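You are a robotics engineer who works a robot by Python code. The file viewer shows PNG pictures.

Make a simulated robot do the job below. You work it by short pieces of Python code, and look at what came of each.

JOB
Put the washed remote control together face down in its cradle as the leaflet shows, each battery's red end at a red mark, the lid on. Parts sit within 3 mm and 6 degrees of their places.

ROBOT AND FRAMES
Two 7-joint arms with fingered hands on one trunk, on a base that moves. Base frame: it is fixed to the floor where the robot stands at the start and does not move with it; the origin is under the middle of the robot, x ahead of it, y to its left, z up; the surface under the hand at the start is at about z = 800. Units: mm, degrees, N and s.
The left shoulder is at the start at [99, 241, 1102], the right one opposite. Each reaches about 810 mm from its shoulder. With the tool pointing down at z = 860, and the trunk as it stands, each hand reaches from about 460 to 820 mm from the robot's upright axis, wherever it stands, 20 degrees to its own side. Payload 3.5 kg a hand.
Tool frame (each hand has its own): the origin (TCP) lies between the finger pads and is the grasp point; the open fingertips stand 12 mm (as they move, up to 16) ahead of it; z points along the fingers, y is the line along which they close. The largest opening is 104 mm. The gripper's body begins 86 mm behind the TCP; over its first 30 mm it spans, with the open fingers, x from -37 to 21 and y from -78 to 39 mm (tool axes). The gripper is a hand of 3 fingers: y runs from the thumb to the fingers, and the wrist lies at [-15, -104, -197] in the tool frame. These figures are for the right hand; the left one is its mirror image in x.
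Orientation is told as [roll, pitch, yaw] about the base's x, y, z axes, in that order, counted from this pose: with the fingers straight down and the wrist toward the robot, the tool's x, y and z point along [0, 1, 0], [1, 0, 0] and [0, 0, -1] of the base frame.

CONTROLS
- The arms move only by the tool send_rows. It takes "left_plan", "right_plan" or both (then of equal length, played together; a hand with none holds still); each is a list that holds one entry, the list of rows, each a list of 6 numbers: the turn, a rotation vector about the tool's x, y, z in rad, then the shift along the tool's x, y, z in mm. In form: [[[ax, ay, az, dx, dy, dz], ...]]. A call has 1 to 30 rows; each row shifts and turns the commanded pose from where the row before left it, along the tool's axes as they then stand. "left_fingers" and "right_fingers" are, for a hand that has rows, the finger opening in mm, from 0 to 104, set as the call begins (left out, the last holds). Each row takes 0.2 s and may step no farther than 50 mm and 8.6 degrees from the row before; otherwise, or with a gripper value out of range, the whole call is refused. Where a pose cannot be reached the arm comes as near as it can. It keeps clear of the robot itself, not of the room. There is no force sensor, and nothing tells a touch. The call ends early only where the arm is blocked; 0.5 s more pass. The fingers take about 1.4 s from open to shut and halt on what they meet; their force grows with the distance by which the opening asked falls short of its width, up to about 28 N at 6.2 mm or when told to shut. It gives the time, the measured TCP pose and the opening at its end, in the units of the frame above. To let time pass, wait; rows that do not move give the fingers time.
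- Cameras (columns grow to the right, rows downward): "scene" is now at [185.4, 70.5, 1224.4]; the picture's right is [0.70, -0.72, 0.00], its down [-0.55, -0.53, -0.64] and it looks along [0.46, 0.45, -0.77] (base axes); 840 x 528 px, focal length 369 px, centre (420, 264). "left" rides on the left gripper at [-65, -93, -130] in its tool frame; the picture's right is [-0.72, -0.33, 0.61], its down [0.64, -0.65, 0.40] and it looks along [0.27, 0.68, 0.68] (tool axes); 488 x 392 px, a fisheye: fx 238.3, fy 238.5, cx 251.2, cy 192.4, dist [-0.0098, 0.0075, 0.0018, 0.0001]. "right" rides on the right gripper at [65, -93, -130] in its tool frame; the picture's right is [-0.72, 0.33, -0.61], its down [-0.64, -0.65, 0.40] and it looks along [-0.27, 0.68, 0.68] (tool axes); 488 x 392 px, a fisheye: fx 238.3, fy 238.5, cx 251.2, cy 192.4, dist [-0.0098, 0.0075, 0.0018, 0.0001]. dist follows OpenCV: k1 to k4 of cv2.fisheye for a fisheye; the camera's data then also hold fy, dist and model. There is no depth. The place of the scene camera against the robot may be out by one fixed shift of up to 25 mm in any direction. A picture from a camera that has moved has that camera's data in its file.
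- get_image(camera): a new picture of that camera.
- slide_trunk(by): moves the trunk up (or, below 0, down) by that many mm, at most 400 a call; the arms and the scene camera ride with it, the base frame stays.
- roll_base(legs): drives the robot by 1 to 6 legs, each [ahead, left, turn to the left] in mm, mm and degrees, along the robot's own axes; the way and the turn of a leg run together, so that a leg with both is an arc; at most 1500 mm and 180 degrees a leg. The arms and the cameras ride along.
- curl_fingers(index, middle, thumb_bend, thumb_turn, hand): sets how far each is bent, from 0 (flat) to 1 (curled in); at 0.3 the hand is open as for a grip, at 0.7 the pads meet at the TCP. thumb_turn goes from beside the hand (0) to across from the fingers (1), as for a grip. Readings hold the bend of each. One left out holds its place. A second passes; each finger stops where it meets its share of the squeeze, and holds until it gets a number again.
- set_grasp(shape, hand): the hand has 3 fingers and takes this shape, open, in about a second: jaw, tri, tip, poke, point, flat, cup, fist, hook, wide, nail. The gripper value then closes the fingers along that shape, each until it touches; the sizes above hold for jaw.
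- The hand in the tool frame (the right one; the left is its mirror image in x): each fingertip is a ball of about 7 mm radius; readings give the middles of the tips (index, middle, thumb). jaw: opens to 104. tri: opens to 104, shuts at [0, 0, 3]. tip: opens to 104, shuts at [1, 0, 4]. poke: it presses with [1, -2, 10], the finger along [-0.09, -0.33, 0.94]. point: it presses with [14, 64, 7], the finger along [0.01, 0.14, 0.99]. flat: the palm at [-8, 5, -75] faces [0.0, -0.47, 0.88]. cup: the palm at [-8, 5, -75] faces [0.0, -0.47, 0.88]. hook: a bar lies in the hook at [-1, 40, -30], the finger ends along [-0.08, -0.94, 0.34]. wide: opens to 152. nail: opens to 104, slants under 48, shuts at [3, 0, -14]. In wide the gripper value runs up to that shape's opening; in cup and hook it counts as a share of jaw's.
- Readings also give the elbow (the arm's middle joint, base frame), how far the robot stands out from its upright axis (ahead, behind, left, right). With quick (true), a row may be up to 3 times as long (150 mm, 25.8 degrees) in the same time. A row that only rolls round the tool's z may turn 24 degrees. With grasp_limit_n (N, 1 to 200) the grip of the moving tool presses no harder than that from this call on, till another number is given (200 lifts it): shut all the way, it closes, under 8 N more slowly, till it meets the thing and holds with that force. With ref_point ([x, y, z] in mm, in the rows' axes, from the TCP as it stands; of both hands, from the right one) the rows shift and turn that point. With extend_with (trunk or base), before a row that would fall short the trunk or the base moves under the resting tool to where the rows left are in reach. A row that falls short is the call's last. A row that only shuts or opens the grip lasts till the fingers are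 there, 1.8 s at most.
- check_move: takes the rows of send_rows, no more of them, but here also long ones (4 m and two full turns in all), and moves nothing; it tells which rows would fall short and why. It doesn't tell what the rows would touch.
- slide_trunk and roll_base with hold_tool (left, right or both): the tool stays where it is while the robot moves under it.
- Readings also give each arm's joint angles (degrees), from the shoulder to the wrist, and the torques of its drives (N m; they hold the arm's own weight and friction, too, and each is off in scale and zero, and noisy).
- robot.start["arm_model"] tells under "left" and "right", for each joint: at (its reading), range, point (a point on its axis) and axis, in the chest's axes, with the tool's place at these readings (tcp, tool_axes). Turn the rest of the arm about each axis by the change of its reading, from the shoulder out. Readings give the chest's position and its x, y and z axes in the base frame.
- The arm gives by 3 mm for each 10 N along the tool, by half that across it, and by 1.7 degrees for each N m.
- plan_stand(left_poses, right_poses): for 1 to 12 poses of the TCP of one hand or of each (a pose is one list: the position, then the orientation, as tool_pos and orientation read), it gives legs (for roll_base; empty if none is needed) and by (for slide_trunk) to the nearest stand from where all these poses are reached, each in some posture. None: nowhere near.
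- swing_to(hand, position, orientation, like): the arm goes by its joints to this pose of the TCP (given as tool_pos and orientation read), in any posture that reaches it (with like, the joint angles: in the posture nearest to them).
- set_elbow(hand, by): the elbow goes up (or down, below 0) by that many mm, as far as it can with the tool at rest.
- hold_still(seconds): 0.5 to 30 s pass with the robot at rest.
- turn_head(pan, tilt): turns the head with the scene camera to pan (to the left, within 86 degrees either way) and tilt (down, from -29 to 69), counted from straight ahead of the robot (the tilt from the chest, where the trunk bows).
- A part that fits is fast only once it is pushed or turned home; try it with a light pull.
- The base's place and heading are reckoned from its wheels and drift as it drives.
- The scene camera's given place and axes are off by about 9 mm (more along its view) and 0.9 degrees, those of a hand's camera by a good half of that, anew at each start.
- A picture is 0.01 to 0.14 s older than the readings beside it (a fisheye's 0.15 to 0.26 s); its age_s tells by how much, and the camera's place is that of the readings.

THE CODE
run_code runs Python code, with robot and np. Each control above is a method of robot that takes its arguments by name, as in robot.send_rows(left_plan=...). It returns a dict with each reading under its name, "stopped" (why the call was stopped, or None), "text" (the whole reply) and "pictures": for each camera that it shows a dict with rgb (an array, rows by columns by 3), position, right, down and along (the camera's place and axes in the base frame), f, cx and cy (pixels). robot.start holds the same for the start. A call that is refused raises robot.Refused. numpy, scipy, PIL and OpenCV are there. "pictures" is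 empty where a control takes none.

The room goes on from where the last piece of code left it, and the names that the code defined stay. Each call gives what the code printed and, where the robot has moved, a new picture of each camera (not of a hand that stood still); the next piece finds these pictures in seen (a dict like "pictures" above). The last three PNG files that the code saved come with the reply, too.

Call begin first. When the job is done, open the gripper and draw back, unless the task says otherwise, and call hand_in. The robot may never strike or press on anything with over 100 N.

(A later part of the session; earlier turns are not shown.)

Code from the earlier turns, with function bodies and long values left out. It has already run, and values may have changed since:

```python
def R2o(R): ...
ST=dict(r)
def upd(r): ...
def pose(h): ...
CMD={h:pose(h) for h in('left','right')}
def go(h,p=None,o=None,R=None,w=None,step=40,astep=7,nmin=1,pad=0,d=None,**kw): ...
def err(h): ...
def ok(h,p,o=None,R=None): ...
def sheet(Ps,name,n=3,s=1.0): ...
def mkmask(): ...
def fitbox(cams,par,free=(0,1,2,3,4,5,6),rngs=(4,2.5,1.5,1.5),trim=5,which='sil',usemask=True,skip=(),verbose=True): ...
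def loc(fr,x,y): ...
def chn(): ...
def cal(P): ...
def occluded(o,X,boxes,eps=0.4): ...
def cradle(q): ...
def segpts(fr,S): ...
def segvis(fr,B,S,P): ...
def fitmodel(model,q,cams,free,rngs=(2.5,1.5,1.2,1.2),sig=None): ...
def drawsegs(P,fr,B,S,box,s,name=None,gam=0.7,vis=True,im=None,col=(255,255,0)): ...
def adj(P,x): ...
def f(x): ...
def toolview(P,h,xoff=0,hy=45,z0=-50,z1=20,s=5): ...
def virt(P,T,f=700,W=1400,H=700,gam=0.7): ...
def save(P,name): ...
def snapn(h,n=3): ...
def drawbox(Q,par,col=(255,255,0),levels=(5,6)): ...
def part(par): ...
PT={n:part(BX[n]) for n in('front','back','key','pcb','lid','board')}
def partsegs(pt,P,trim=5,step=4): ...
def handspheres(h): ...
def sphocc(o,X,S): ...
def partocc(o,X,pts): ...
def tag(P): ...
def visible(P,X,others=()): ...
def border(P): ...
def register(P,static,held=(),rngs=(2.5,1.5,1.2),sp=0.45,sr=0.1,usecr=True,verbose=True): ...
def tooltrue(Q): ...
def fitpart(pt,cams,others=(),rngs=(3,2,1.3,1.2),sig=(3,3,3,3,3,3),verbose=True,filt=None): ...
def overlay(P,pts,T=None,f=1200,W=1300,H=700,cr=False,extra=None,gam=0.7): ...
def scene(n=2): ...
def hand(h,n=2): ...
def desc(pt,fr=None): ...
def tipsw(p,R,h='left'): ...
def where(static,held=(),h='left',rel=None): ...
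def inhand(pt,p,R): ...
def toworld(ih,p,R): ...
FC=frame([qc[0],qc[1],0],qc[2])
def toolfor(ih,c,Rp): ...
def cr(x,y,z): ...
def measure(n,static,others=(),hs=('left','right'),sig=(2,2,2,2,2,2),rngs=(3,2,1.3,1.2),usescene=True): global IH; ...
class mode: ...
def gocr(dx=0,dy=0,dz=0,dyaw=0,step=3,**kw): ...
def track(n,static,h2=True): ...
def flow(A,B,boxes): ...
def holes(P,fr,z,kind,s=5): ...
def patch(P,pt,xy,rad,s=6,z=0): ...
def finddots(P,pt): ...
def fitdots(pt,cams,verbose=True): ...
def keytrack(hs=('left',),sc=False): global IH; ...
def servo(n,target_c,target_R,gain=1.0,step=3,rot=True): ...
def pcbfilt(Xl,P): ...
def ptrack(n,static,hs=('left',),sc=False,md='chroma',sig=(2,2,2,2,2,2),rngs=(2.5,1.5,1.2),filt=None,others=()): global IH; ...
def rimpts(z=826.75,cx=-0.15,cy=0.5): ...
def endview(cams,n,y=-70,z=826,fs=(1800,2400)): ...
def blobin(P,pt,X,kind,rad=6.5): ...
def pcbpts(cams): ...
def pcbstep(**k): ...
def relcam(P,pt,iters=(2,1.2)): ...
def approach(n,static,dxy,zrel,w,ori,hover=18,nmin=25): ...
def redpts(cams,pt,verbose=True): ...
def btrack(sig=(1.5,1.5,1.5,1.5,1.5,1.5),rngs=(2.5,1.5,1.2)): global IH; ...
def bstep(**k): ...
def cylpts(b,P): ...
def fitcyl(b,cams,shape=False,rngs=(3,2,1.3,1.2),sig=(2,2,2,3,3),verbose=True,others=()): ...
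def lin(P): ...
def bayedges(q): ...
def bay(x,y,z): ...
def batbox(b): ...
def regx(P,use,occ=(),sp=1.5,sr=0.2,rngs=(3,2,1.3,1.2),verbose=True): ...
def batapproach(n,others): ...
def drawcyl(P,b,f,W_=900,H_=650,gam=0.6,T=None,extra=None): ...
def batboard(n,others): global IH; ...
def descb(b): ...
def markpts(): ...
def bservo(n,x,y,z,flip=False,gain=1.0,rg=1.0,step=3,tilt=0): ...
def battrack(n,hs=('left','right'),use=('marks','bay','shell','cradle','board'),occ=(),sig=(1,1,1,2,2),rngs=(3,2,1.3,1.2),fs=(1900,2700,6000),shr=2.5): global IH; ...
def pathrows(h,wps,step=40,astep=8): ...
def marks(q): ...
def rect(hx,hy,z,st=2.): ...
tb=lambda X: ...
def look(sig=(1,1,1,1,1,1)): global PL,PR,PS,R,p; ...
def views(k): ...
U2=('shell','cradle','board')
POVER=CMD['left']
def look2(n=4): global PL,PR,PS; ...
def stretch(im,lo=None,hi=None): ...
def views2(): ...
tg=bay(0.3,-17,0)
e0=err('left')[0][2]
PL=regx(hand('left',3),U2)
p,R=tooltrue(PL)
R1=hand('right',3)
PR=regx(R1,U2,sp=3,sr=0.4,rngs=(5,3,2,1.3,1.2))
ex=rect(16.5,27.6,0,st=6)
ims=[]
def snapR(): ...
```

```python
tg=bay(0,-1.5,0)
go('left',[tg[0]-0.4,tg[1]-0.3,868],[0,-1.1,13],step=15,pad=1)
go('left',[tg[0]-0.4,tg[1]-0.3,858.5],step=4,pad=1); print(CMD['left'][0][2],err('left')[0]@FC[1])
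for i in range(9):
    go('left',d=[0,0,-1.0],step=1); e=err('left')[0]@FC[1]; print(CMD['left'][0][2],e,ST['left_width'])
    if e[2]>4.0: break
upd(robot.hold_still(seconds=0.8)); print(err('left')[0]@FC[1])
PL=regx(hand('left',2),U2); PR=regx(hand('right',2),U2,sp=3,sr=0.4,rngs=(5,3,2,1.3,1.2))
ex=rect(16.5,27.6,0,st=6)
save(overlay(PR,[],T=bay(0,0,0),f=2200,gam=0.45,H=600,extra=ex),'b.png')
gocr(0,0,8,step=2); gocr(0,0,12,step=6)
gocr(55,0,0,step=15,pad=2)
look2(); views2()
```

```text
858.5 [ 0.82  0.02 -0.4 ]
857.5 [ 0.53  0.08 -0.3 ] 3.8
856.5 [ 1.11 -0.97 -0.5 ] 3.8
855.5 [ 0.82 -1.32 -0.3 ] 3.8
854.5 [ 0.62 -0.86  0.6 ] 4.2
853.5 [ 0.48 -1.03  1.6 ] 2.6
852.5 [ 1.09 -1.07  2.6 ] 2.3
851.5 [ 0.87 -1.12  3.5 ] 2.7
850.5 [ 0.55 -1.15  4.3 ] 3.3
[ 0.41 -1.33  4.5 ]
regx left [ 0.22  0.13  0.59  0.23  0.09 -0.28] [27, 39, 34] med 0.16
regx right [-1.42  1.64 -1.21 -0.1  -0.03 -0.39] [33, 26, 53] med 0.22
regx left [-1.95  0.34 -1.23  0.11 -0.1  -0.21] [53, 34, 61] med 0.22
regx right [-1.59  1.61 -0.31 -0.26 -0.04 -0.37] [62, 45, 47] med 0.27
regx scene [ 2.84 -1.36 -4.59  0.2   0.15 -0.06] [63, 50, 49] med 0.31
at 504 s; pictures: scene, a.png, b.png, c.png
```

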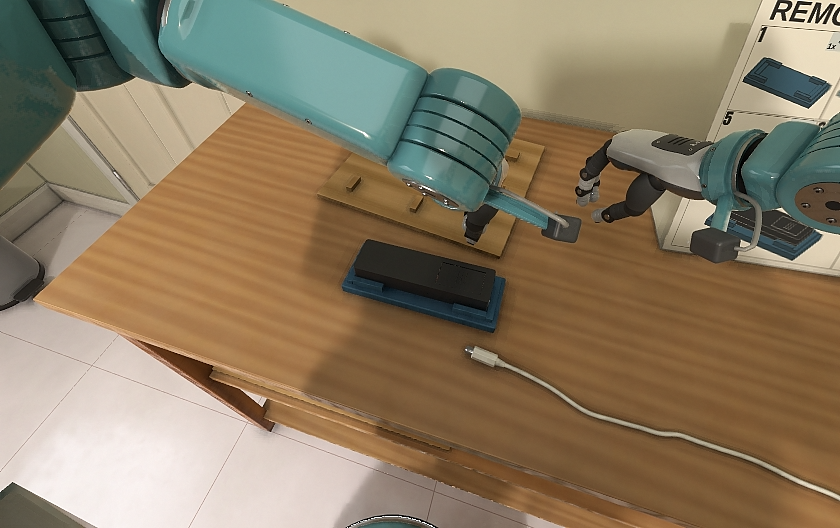

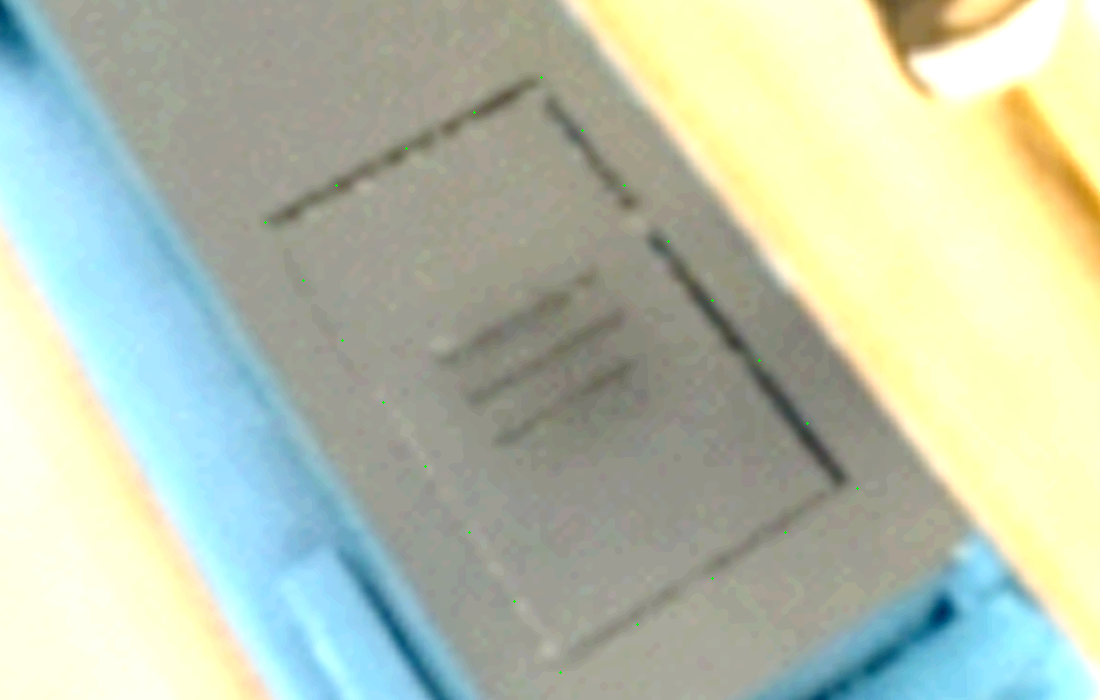

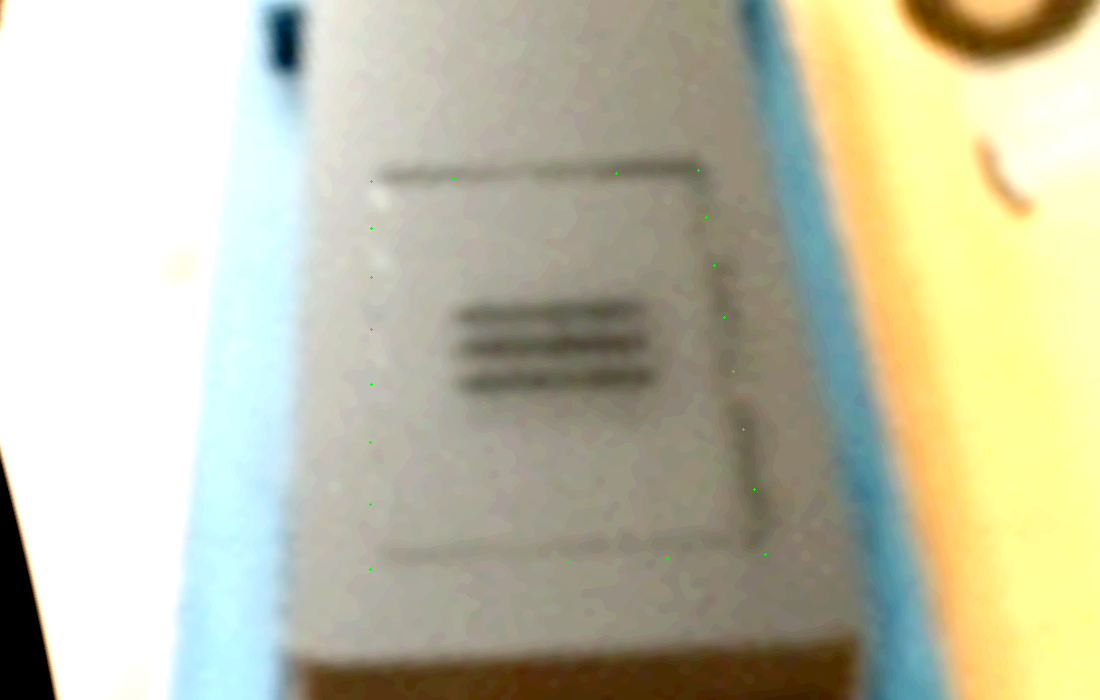

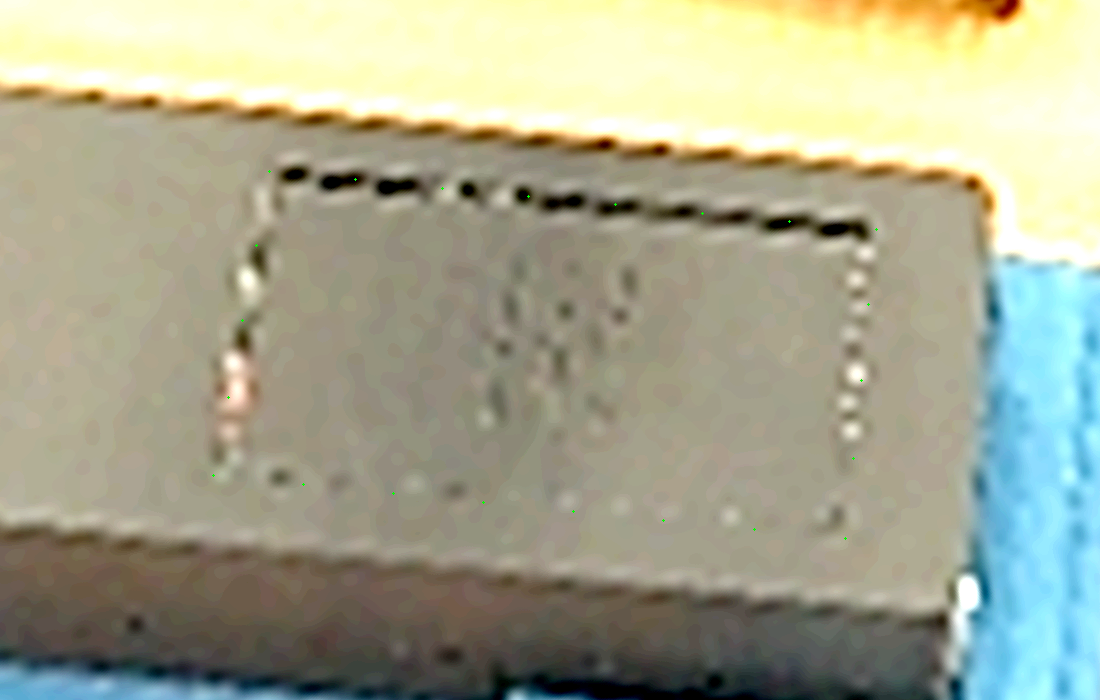

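```python
assert ok('right',[470,20,950],[0,-10,35])
go('right',[470,20,950],[0,-10,35],step=25,astep=5)
assert ok('right',[440,-120,980],[0,-5,5])
go('right',[440,-120,980],[0,-5,5],step=30,astep=5)
go('right',w=90,pad=4,grasp_limit_n=200)
go('left',d=[10,0,70],step=20)
assert ok('left',[480,430,980],[0,0,20])
go('left',[480,430,980],[0,0,20],step=30,astep=5)
go('left',w=90,pad=4,grasp_limit_n=200)
upd(robot.hold_still(seconds=2))
S0=scene(4); PS=regx(S0,('cradle','board'),sp=3,sr=0.4,rngs=(4,3,2,1.3,1.2))
kb=fitpart(PT['back'],[PS],sig=(2,2,.5,.5,.5,2),filt=lambda Xl,P:Xl[:,2]==0); print(desc(kb,FC))
save(virt(PS,cr(0,0,825),2200,1300,650,0.5)['rgb'],'a.png')
print(ST['left_width'],ST['right_width'],pose('left')[0],pose('right')[0])
```

```text
regx scene [-1.36  0.41 -0.91 -0.25 -0.18  0.01] [56, 103] med 0.2
fit [-2.68 -0.29  4.42 -0.22  0.16  0.41] n [66] med 0.04
(array([ -2.68,   0.21, 845.82]), array([-0.22,  0.16,  0.41]))
88.9 91.0 [479.2 428.6 981.7] [ 441.2 -120.   979.7]
at 517 s; pictures: scene, right, left, a.png
```

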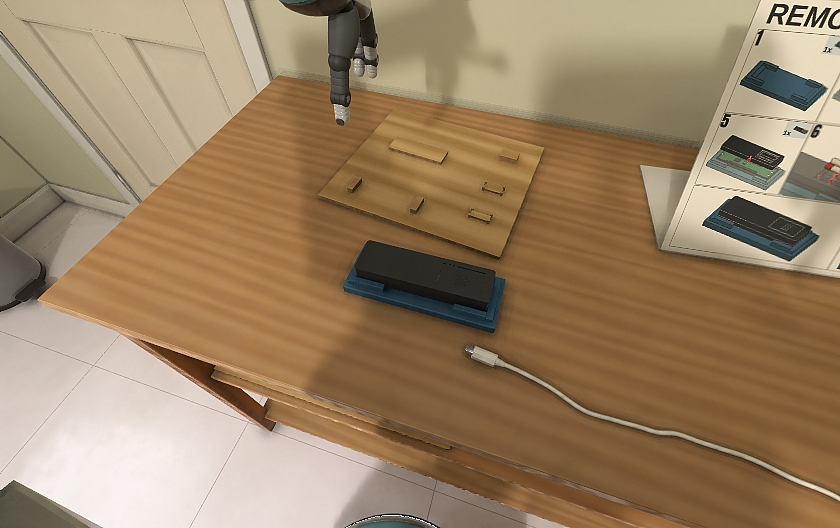

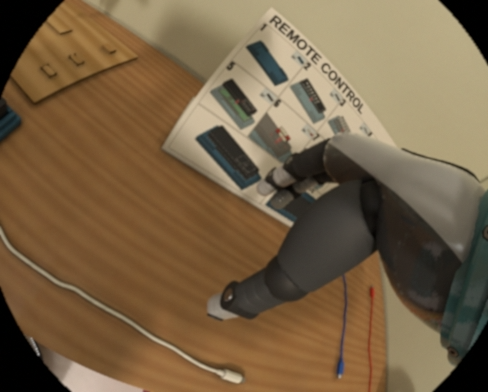

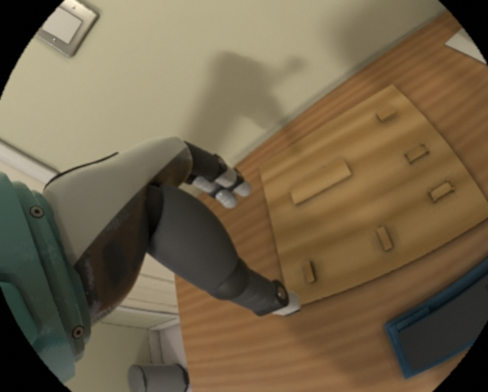

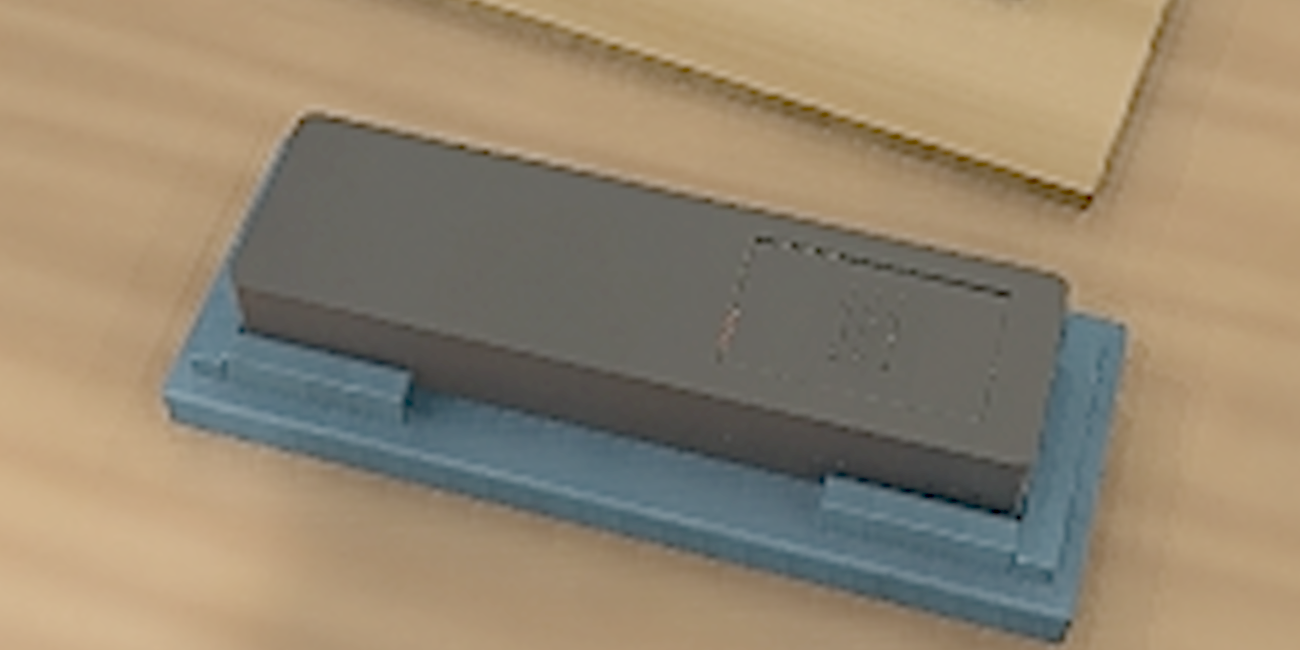

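```python
A=regx(PL,('cradle','board')); B=regx(PR,('cradle','board'),sp=3,sr=0.4)
Ln=regx(hand('left',3),('cradle','board'))
for cams in ([A,B,PS],[A,B,PS,Ln]):
    kb=fitpart(PT['back'],cams,sig=(2,2,2,1,1,2),filt=lambda Xl,P:Xl[:,2]==0); print(desc(kb,FC))
print('as seated before:',desc(PT['back'],FC))
save(overlay(A,[PT['back']],f=800,gam=0.5,cr=True),'a.png'); save(overlay(PS,[PT['back']],f=2200,gam=0.5,cr=True),'b.png')
```

```text
regx left [ 1.26  0.57 -0.15 -0.13  0.03  0.02] [48, 62] med 0.18
regx right [ 0.34  0.14 -0.69  0.09  0.05  0.04] [44, 48] med 0.2
regx left [-0.37 -0.28  0.17  0.03 -0.01 -0.05] [30, 98] med 0.08
fit [ 0.32 -0.42  0.61 -0.47  0.24  0.22] n [54, 64, 61] med 0.19
(array([  0.32,   0.08, 842.01]), array([-0.47,  0.24,  0.22]))
fit [ 0.33 -0.07  0.61 -0.53  0.33  0.22] n [54, 65, 62, 10] med 0.2
(array([  0.33,   0.43, 842.01]), array([-0.53,  0.33,  0.22]))
as seated before: (array([ -0. ,   0.5, 841.4]), array([0., 0., 0.]))
at 517 s; pictures: scene, a.png, b.png
```

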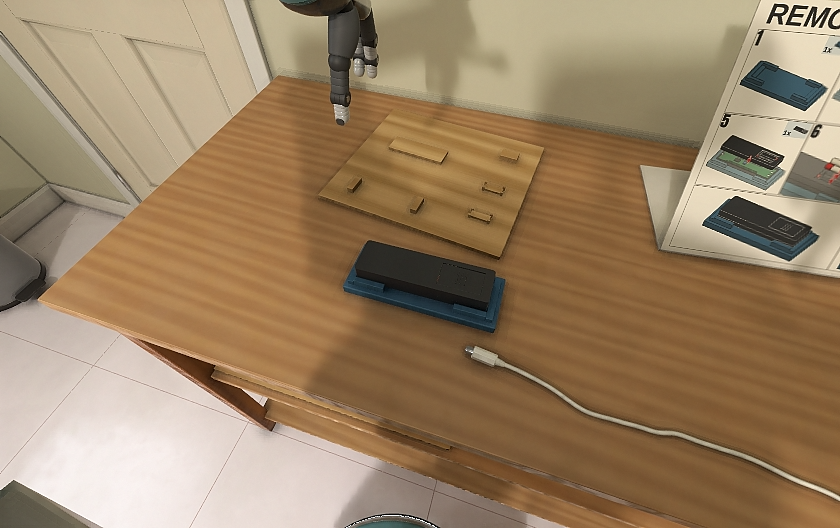

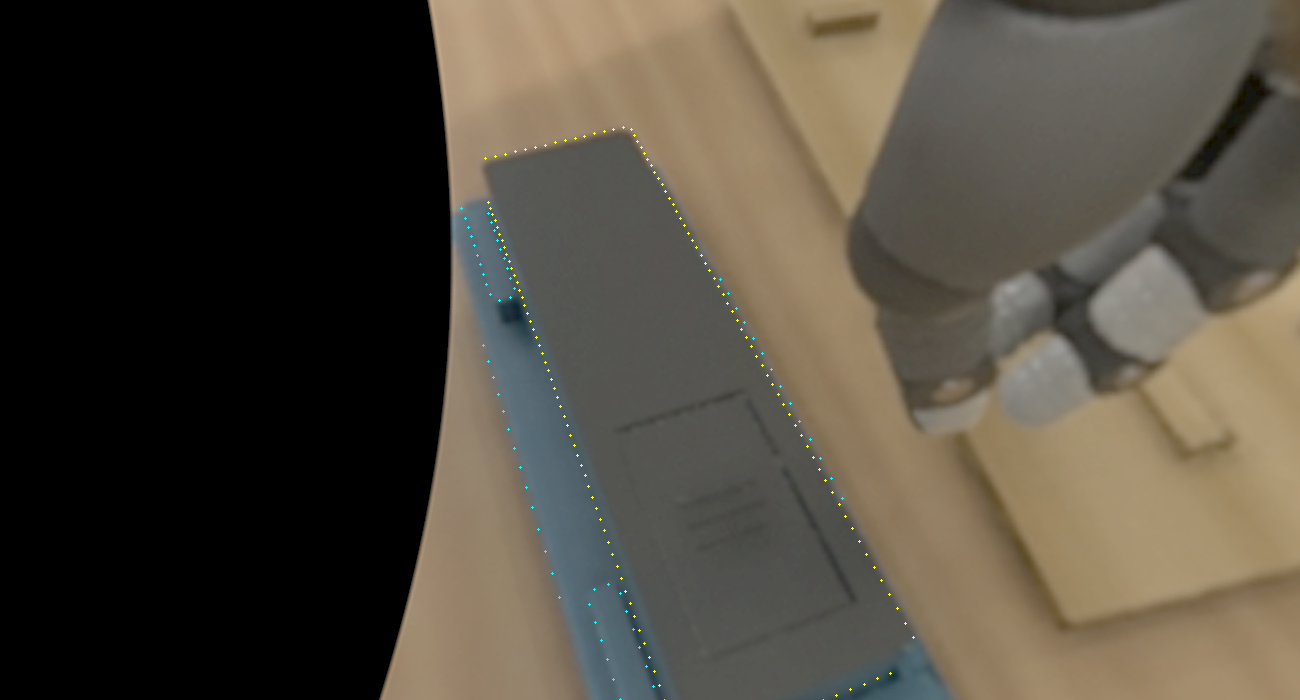

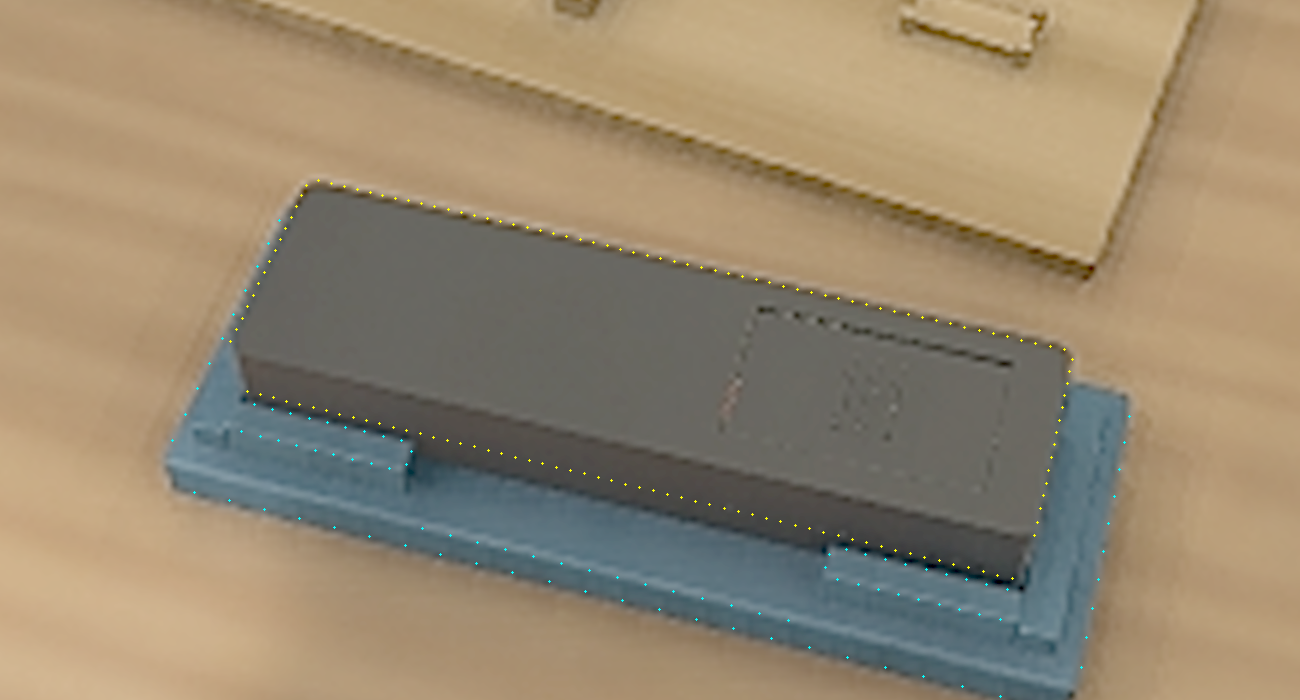

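Request:
hand_in()

```text
Handed in.
```

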